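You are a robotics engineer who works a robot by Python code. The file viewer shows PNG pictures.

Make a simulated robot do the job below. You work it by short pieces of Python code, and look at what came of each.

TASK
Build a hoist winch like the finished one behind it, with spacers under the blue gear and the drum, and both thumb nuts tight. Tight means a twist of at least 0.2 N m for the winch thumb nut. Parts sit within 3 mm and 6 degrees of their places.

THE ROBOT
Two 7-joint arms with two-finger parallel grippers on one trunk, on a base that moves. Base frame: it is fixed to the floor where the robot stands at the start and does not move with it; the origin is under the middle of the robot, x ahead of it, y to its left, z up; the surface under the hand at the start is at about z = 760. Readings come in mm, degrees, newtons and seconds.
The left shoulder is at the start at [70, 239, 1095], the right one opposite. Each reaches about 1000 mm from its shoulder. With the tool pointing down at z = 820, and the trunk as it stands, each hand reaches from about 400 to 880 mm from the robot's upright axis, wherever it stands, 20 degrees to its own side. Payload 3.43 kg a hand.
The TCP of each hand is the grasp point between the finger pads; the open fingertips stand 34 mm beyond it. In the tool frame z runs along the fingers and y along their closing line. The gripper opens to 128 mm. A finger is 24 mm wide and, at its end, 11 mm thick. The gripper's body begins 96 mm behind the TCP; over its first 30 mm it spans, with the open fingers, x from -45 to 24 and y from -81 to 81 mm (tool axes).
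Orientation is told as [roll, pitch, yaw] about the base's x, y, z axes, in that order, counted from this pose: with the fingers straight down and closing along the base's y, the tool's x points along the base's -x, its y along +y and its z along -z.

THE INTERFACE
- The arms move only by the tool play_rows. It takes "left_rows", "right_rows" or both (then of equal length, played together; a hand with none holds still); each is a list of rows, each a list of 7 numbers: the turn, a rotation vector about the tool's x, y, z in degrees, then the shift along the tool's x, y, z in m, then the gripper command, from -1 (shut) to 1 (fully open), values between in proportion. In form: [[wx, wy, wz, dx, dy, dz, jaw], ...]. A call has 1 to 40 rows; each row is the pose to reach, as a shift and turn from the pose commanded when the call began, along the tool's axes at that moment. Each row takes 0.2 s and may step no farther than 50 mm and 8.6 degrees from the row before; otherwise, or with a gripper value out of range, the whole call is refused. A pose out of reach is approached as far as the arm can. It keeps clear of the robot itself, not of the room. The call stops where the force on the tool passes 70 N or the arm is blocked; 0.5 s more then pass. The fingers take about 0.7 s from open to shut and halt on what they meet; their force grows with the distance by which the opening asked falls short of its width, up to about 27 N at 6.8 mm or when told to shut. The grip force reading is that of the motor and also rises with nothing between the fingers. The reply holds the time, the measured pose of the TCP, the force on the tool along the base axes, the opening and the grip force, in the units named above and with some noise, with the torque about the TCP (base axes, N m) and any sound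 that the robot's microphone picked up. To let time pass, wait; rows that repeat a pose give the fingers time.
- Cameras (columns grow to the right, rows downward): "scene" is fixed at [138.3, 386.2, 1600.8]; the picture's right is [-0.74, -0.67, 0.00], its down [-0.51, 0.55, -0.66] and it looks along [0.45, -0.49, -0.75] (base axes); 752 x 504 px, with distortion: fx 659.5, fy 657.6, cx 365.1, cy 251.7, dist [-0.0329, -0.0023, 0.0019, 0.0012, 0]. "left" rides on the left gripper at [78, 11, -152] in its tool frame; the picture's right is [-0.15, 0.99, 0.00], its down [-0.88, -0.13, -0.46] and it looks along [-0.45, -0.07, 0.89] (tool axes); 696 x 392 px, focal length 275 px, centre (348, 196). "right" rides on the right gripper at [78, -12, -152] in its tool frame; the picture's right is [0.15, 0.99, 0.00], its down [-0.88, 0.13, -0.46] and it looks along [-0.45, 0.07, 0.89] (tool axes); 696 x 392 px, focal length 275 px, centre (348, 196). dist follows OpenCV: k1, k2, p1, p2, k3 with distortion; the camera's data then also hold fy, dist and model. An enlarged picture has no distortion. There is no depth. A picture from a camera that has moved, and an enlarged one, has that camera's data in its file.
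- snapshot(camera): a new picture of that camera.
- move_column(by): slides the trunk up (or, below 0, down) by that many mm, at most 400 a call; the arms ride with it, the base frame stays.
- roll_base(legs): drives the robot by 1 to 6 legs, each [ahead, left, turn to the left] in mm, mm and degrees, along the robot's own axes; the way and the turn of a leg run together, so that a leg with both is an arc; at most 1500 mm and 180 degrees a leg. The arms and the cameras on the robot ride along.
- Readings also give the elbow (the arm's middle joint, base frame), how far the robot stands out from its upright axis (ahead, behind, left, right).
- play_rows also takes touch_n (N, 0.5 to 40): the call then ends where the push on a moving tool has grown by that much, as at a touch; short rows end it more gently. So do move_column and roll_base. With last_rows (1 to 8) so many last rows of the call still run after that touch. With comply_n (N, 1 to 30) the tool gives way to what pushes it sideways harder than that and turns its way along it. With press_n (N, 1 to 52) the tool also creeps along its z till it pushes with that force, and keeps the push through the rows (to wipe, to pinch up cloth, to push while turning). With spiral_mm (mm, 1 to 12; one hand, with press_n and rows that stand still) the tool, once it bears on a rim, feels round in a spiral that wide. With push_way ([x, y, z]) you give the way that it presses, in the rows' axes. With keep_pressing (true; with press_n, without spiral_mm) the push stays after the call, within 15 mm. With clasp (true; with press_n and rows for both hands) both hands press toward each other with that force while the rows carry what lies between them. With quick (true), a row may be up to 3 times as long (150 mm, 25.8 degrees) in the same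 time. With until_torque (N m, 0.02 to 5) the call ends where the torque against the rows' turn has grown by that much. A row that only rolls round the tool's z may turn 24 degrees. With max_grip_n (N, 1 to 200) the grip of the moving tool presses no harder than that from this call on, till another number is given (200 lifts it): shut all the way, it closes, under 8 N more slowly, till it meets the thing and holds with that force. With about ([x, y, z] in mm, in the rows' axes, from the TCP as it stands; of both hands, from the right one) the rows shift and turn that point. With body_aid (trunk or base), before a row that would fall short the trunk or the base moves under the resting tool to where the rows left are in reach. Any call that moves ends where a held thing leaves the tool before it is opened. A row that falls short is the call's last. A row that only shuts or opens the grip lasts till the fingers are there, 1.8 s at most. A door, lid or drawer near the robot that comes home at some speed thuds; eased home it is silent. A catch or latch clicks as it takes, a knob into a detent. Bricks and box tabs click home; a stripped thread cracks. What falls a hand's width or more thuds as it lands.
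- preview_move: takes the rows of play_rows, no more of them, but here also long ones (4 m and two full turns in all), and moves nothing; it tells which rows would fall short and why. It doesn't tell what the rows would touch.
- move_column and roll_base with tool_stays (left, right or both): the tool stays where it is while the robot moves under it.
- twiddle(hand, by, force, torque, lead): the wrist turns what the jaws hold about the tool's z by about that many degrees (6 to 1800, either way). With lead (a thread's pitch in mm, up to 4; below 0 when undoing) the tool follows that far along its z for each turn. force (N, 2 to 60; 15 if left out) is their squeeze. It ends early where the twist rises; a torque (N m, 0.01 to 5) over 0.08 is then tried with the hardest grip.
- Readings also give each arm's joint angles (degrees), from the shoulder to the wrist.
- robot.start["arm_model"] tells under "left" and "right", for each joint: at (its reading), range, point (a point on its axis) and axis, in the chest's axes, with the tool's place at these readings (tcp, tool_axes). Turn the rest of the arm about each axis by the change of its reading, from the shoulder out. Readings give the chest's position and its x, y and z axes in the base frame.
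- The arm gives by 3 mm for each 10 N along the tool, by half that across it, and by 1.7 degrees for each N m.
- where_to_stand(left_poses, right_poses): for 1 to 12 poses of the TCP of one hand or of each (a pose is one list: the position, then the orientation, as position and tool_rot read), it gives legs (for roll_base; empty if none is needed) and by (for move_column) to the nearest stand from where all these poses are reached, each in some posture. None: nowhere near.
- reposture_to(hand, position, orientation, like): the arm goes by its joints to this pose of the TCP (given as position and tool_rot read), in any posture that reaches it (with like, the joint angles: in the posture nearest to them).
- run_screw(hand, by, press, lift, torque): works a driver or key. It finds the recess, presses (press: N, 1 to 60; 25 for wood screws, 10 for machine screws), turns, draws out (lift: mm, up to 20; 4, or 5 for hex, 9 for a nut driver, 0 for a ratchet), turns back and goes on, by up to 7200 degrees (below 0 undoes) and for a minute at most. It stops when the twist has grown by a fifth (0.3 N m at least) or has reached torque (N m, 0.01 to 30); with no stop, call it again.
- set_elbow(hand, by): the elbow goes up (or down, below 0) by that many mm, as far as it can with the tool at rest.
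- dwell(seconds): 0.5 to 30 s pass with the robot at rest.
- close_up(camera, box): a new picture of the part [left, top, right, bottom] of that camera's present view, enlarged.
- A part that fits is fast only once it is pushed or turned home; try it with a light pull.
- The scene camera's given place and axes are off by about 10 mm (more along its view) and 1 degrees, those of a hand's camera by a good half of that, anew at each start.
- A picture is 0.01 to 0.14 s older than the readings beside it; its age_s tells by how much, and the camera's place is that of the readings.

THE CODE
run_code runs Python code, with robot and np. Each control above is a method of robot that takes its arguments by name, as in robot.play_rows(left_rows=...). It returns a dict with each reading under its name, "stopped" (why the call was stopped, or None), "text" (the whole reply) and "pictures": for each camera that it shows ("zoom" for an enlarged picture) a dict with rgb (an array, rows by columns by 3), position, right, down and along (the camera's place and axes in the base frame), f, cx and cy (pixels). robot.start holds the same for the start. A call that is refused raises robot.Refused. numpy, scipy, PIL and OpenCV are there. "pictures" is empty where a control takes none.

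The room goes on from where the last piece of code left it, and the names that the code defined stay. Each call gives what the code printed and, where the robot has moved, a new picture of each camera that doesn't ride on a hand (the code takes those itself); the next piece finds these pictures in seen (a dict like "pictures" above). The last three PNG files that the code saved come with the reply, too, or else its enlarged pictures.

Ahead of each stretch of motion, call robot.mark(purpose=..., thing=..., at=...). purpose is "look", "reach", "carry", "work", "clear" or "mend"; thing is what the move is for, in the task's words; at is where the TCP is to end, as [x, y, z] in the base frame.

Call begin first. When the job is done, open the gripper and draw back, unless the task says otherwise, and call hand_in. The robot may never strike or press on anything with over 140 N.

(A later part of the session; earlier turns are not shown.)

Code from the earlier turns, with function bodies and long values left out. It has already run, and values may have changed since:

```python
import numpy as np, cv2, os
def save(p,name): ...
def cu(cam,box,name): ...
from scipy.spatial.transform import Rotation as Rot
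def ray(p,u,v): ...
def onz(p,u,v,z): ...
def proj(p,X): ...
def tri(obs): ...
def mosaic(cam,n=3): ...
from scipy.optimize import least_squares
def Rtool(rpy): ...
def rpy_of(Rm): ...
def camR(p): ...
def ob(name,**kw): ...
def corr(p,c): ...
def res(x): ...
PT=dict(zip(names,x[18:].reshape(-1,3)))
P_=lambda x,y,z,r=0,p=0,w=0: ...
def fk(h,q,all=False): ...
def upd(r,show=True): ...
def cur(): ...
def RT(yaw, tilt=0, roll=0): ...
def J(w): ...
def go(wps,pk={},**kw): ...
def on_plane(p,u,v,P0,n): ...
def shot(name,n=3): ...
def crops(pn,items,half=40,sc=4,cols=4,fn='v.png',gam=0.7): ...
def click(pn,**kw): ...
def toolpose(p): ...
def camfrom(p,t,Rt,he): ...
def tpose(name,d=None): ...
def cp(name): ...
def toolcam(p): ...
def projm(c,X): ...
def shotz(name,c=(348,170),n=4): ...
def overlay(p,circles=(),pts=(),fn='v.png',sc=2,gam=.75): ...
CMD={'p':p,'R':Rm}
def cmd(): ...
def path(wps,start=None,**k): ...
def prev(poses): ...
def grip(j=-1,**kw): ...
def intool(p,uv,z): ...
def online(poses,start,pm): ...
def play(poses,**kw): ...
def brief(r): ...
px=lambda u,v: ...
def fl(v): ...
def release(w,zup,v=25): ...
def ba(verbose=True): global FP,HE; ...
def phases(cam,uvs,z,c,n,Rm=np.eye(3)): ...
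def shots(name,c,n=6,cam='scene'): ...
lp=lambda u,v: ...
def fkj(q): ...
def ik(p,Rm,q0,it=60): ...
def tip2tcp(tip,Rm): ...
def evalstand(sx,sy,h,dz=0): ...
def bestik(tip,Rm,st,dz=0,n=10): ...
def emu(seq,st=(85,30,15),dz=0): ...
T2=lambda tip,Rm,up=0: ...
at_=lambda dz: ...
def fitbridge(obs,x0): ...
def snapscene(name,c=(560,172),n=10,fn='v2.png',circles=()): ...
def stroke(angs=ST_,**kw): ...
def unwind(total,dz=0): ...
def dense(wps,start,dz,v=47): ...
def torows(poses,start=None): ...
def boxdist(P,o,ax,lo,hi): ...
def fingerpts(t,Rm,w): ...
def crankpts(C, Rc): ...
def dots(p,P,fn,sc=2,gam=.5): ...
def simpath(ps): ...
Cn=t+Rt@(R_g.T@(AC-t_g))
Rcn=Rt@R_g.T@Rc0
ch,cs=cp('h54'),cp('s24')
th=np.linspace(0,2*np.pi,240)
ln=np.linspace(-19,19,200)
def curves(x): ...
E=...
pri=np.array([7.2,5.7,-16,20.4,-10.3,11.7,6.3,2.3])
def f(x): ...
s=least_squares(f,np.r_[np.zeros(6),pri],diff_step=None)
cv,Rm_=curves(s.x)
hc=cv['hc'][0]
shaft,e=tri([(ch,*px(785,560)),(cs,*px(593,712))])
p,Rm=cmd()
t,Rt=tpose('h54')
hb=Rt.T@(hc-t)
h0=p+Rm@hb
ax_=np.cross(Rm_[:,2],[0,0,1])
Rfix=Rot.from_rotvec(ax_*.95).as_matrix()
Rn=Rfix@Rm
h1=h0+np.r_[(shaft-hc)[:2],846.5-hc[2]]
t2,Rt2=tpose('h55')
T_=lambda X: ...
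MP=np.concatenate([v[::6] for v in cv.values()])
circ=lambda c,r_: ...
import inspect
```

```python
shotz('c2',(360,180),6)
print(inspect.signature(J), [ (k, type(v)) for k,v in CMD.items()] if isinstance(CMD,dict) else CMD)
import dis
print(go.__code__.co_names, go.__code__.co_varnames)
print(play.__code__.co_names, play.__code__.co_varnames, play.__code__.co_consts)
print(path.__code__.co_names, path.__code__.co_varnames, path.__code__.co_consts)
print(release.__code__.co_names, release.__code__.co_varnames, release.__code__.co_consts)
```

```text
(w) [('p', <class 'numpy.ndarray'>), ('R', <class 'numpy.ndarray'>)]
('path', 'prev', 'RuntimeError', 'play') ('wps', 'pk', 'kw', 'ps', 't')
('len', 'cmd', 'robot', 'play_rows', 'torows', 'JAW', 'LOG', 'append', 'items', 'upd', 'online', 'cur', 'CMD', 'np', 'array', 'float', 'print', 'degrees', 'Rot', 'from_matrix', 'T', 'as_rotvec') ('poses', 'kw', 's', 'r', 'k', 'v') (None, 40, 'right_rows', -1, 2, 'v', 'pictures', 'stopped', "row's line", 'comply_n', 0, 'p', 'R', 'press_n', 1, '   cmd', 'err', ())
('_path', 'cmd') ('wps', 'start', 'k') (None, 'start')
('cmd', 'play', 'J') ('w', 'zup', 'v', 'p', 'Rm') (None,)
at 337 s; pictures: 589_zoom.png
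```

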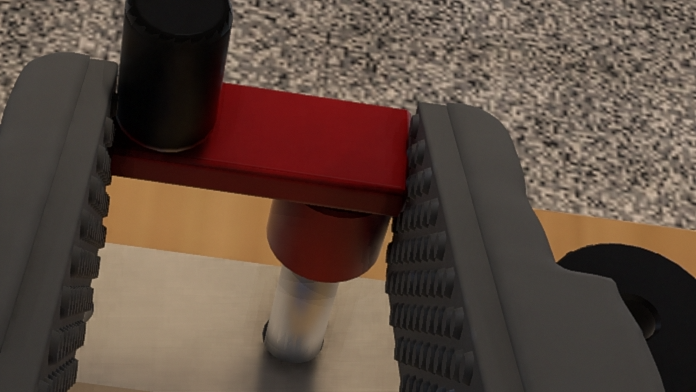

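```python
p,Rm=cmd()
robot.mark(purpose='carry',thing='crank',at=[500.5,-543.9,856.0])
ps=[(p+np.array([-0.5,0,-1.0]),Rm,-1)]+[(p+np.array([-0.5,0,-z]),Rm,-1) for z in np.arange(2.5,19.1,1.5)]
r=play(ps,touch_n=7)
print(r['text'][:900])
shots('c1',(575,150),8)
shotz('c2',(360,180),6)
```

```text
t 340.0 stop: None | pos [500.3, -545.6, 856.7] rot [1.4, 63.2, 7.6] | F [0.1, 0.3, 5.9] T [0.04, 0.21, 0.06] | w 34.4 gf 26.2 | q [56.3, 72.4, -97.8, 68.6, 99.3, -112.0, 2.3] elbow [445.3, -537.4, 1180.0] chest [92.3, 30.1, 1275.0]
    heard : snap
   cmd [ 500.5  -543.9   854.08] err [-0.2  -1.7   2.62] [-0.14  0.35  0.14]
time: 340.0
left_position: [713.9, 362.5, 1318.7]
left_tool_rot: [0.2, 0.1, 15.0]
left_ft_force: [0.3, 0.7, 0.2]
left_ft_torque: [-0.03, 0.0, 0.03]
left_grip_width: 127.9
left_gripper_force: 0.0
left_joint angles: [107.8, 21.2, -75.8, 65.4, -82.7, 115.3, -132.1]
left_elbow: [437.2, 500.2, 1411.1]
right_position: [500.3, -545.6, 856.7]
right_tool_rot: [1.4, 63.2, 7.6]
right_ft_force: [0.1, 0.3, 5.9]
right_ft_torque: [0.04, 0.21, 0.06]
right_grip_width: 34.4
right_gripper_force: 26.2
right_joint angles: [56.3, 72.4, -97.8, 68.6, 99.3, -112.0, 2.3]
right_elbow: [445.3, -537.4, 1180.0]
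right joints allow a turn about the tool's z of: [170.0, -170.0]
trunk travel left (down, up): [-759.0, 181.0]
robot x, y, heading: [85.4, 32.2, 14.9]
stands out: [749.0, 299.0, 446.0, 748.0]
chest position: [92.3, 30.1, 1275.0]
chest axes: [[0.966, 0.2585, -0.0036], [-0.2585, 0.966, 0.0011], [0.0038, -0.0001,
at 340 s; pictures: scene, 591_zoom.png, 592_zoom.png
```

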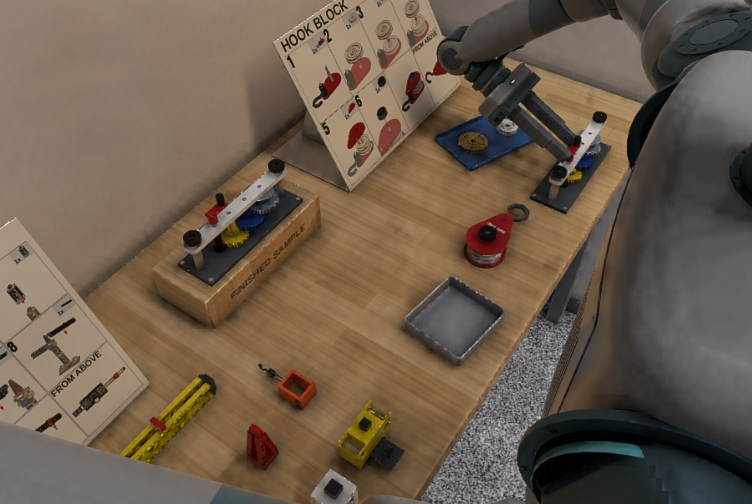

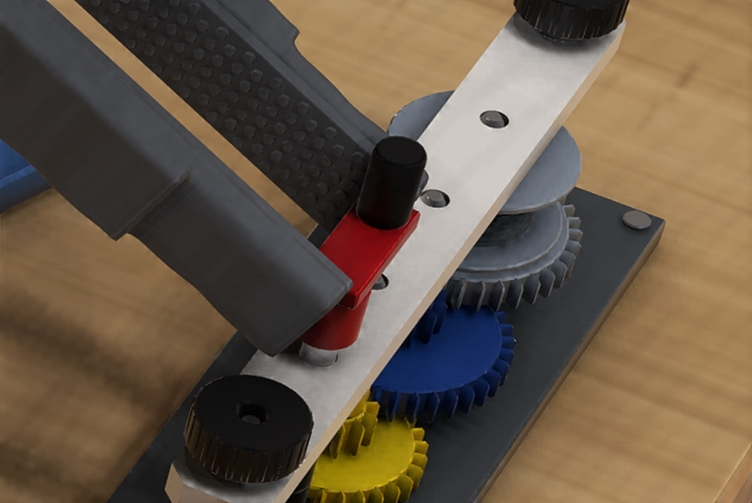

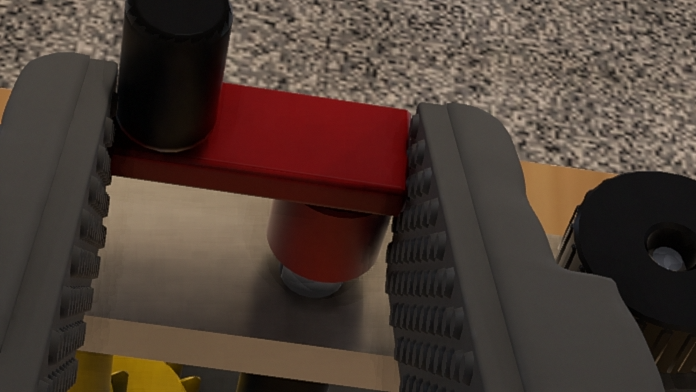

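```python
p,Rm=cmd()
p1=p+np.array([0,-0.5,2.0])
pe=p1+np.array([70,7,110])
robot.mark(purpose='clear',thing='crank',at=[float(v) for v in pe])
wp=[(p1+np.array([22,2,12]),Rm,J(44),8),(p1+np.array([50,5,35]),Rm,J(44),18),(pe,Rm,J(90))]
ps0=[(p1,Rm,J(44))]*4
ps=ps0+path(wp,start=(p1,Rm))
print(len(ps)); print(prev(ps))
for q in ps: print(q[0],round(q[2],2))
```

```text
14
every row is in reach
[ 500.5  -544.4   856.08] -0.31
[ 500.5  -544.4   856.08] -0.31
[ 500.5  -544.4   856.08] -0.31
[ 500.5  -544.4   856.08] -0.31
[ 506.12 -543.89  859.15] -0.82
[ 512.87 -543.28  862.84] -0.61
[ 519.45 -542.66  866.78] -0.4
[ 527.53 -541.85  872.38] -0.31
[ 540.61 -540.46  883.29] -0.31
[ 550.72 -539.39  897.  ] -0.26
[ 558.82 -538.57  922.28] -0.01
[ 565.06 -537.95  945.68] 0.21
[ 568.95 -537.56  960.28] 0.35
[ 570.5  -537.4   966.08] 0.41
at 340 s; pictures: scene
```

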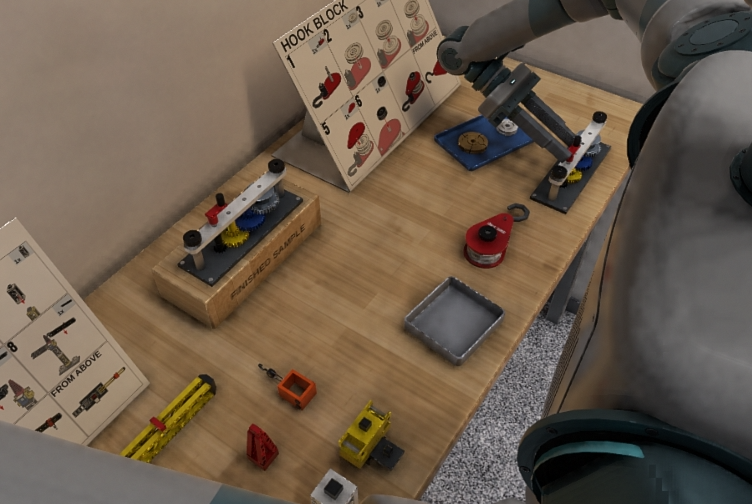

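```python
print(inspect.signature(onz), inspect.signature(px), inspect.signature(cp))
S=seen['scene']
def ray(u,v,S=S):
    d=np.array(S['along'])+np.array(S['right'])*(u-S['cx'])/S['f']+np.array(S['down'])*(v-S['cy'])/S['f']
    return np.array(S['position']),d
for uv in [(350,190),(462,84),(275,155)]:
    o,d=ray(*uv); print(uv,o+d*(760-o[2])/d[2])
o,d=ray(274,41)
for z in (900,950,1000,1050): print(z,o+d*(z-o[2])/d[2])
p,Rm=cmd()
for L in (96,150,250,330): print(L,p-Rm[:,2]*L, (p+np.array([50,5,35]))-Rm[:,2]*L)
print('cam',p+Rm@np.array([78,-12,-152]))
```

```text
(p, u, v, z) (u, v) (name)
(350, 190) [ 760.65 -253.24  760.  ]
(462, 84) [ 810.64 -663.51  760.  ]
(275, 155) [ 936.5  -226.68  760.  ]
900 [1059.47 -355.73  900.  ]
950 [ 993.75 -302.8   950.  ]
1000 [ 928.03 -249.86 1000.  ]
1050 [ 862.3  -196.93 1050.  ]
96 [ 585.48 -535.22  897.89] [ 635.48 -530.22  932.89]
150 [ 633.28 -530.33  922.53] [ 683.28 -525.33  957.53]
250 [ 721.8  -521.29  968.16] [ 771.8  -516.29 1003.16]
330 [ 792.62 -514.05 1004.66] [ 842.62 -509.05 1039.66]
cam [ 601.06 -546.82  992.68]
at 340 s; pictures: none, as the robot has not moved
```

```python
p,Rm=cmd()
p1=p+np.array([0,-0.5,2.0])
pe=p1+np.array([55,5,130])
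robot.mark(purpose='clear',thing='crank',at=[float(v) for v in pe])
wp=[(p1+np.array([22,2,12]),Rm,J(44),8),(p1+np.array([44,4,38]),Rm,J(44),18),(pe,Rm,J(128))]
ps=[(p1,Rm,J(44))]*4+[(a,b,max(c,J(44))) for a,b,c in path(wp,start=(p1,Rm))]
print(prev(ps))
r=play(ps)
shots('c1',(575,150),6)
shots('c3',(235,220),4.5)
```

```text
every row is in reach
t 343.3 stop: None | pos [555.4, -539.0, 985.3] rot [1.5, 62.6, 7.8] | F [-0.3, -0.3, -0.1] T [-0.03, -0.02, 0.01] | w 128.0 gf 0.1 | q [102.5, 69.7, -143.4, 71.3, 112.1, -115.2, 0.4] elbow [482.4, -520.8, 1293.9] chest [93.3, 29.9, 1280.7]
   cmd [ 555.5  -539.4   986.08] err [-0.1   0.4  -0.78] [-0.02 -0.24  0.25]
at 343 s; pictures: scene, 598_zoom.png, 599_zoom.png
```

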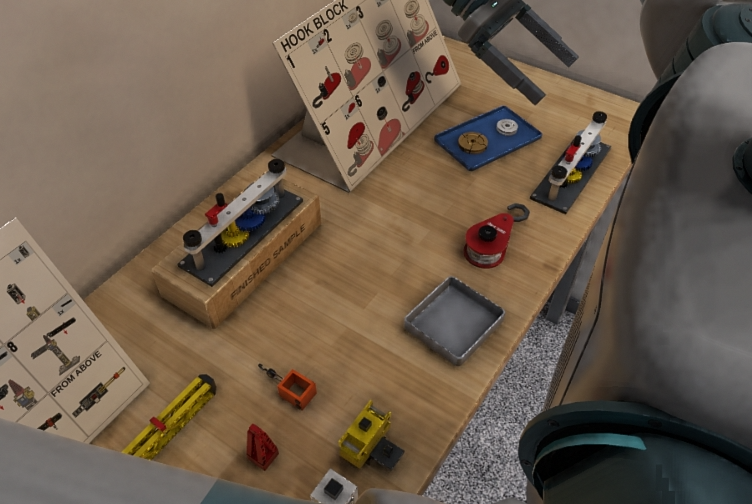

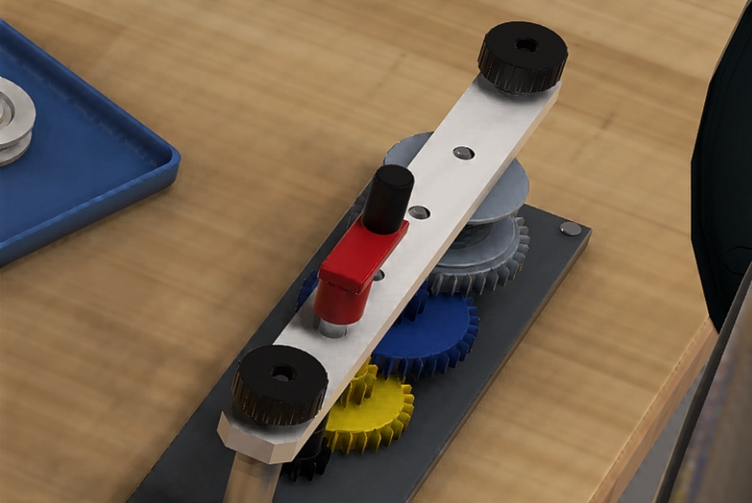

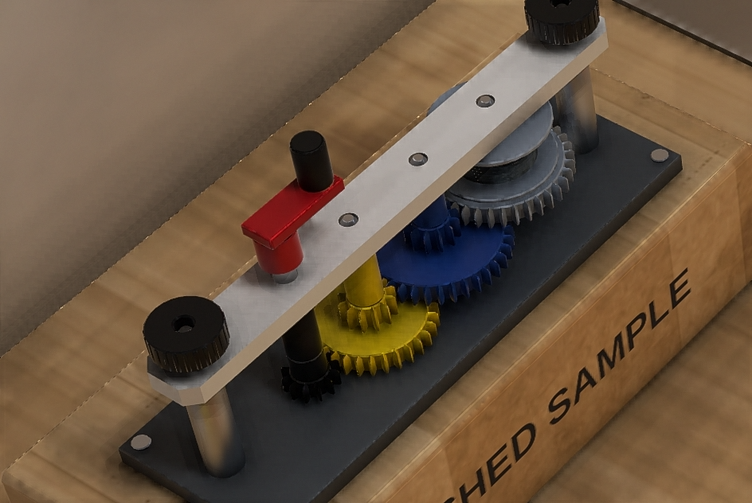

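```python
shots('c1',(578,158),10)
shots('c3',(235,212),7)
s=robot.snapshot(camera='right')
from PIL import Image
im=s['pictures']['right']['rgb']; Image.fromarray(im).resize((1392,784)).save('fin_r.png')
```

```text
at 343 s; pictures: fin_r.png
```

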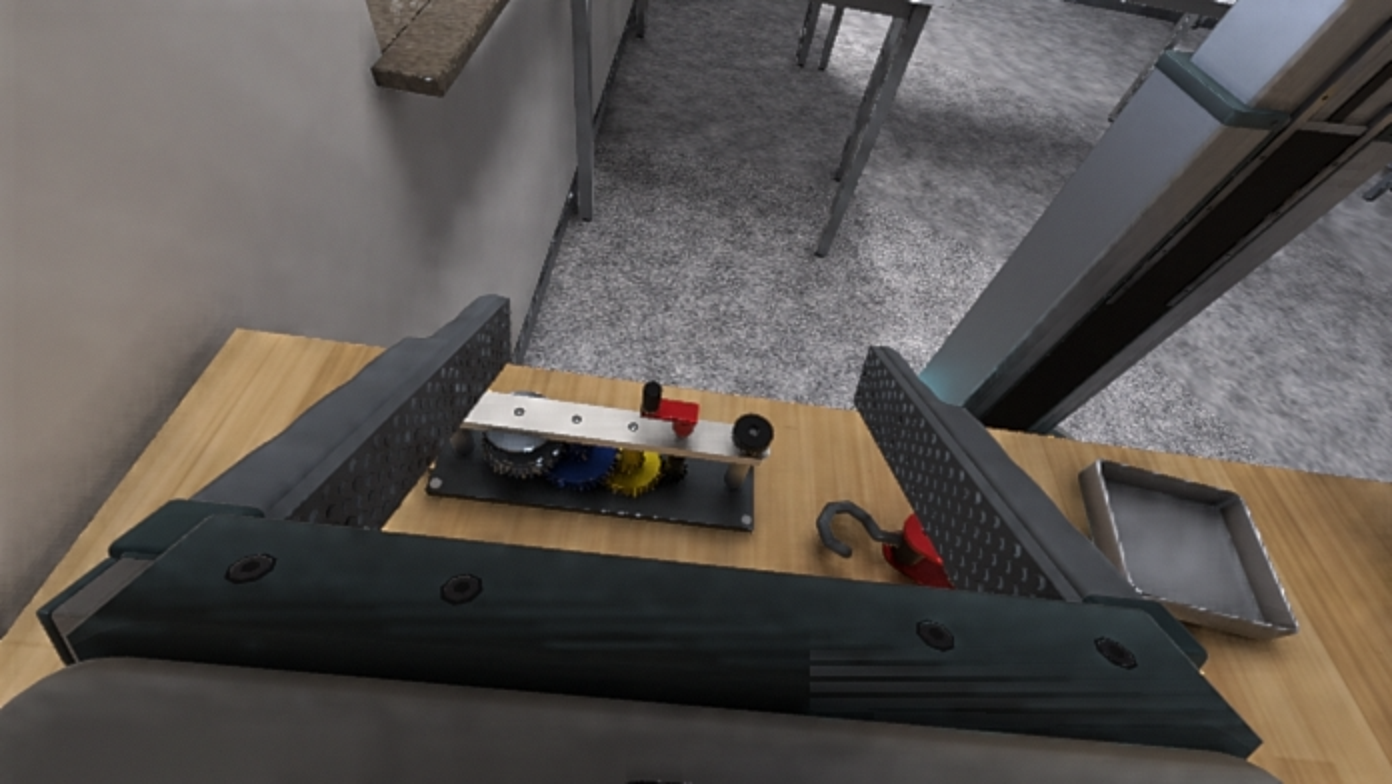

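```python
shots('c1',(578,158),10)
shots('c3',(235,212),7)
shotz('c2',(305,225),3.6)
```

```text
at 343 s; pictures: 604_zoom.png, 605_zoom.png, 606_zoom.png
```

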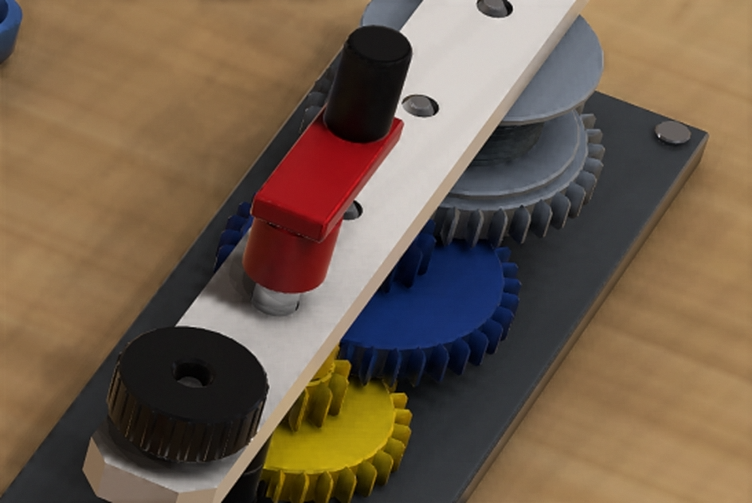

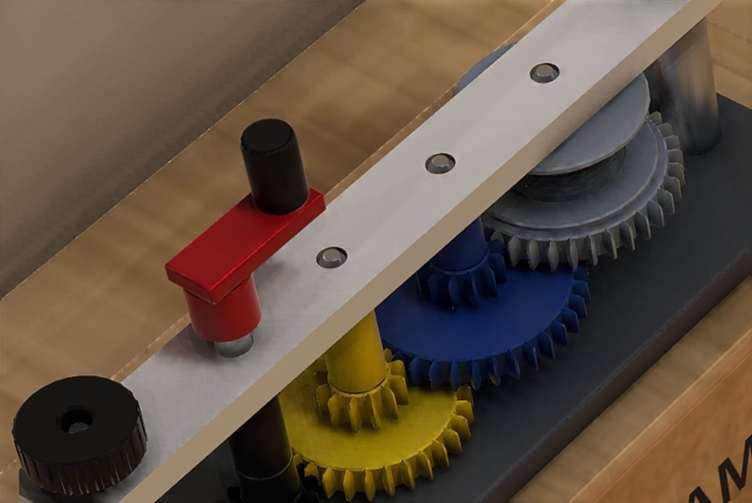

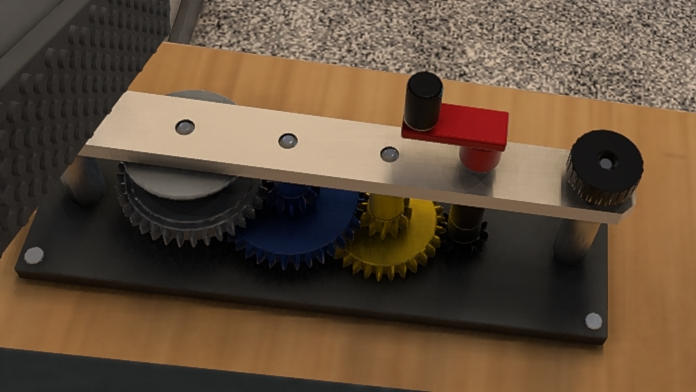

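Request:
hand_in()

```text
Handed in.
```

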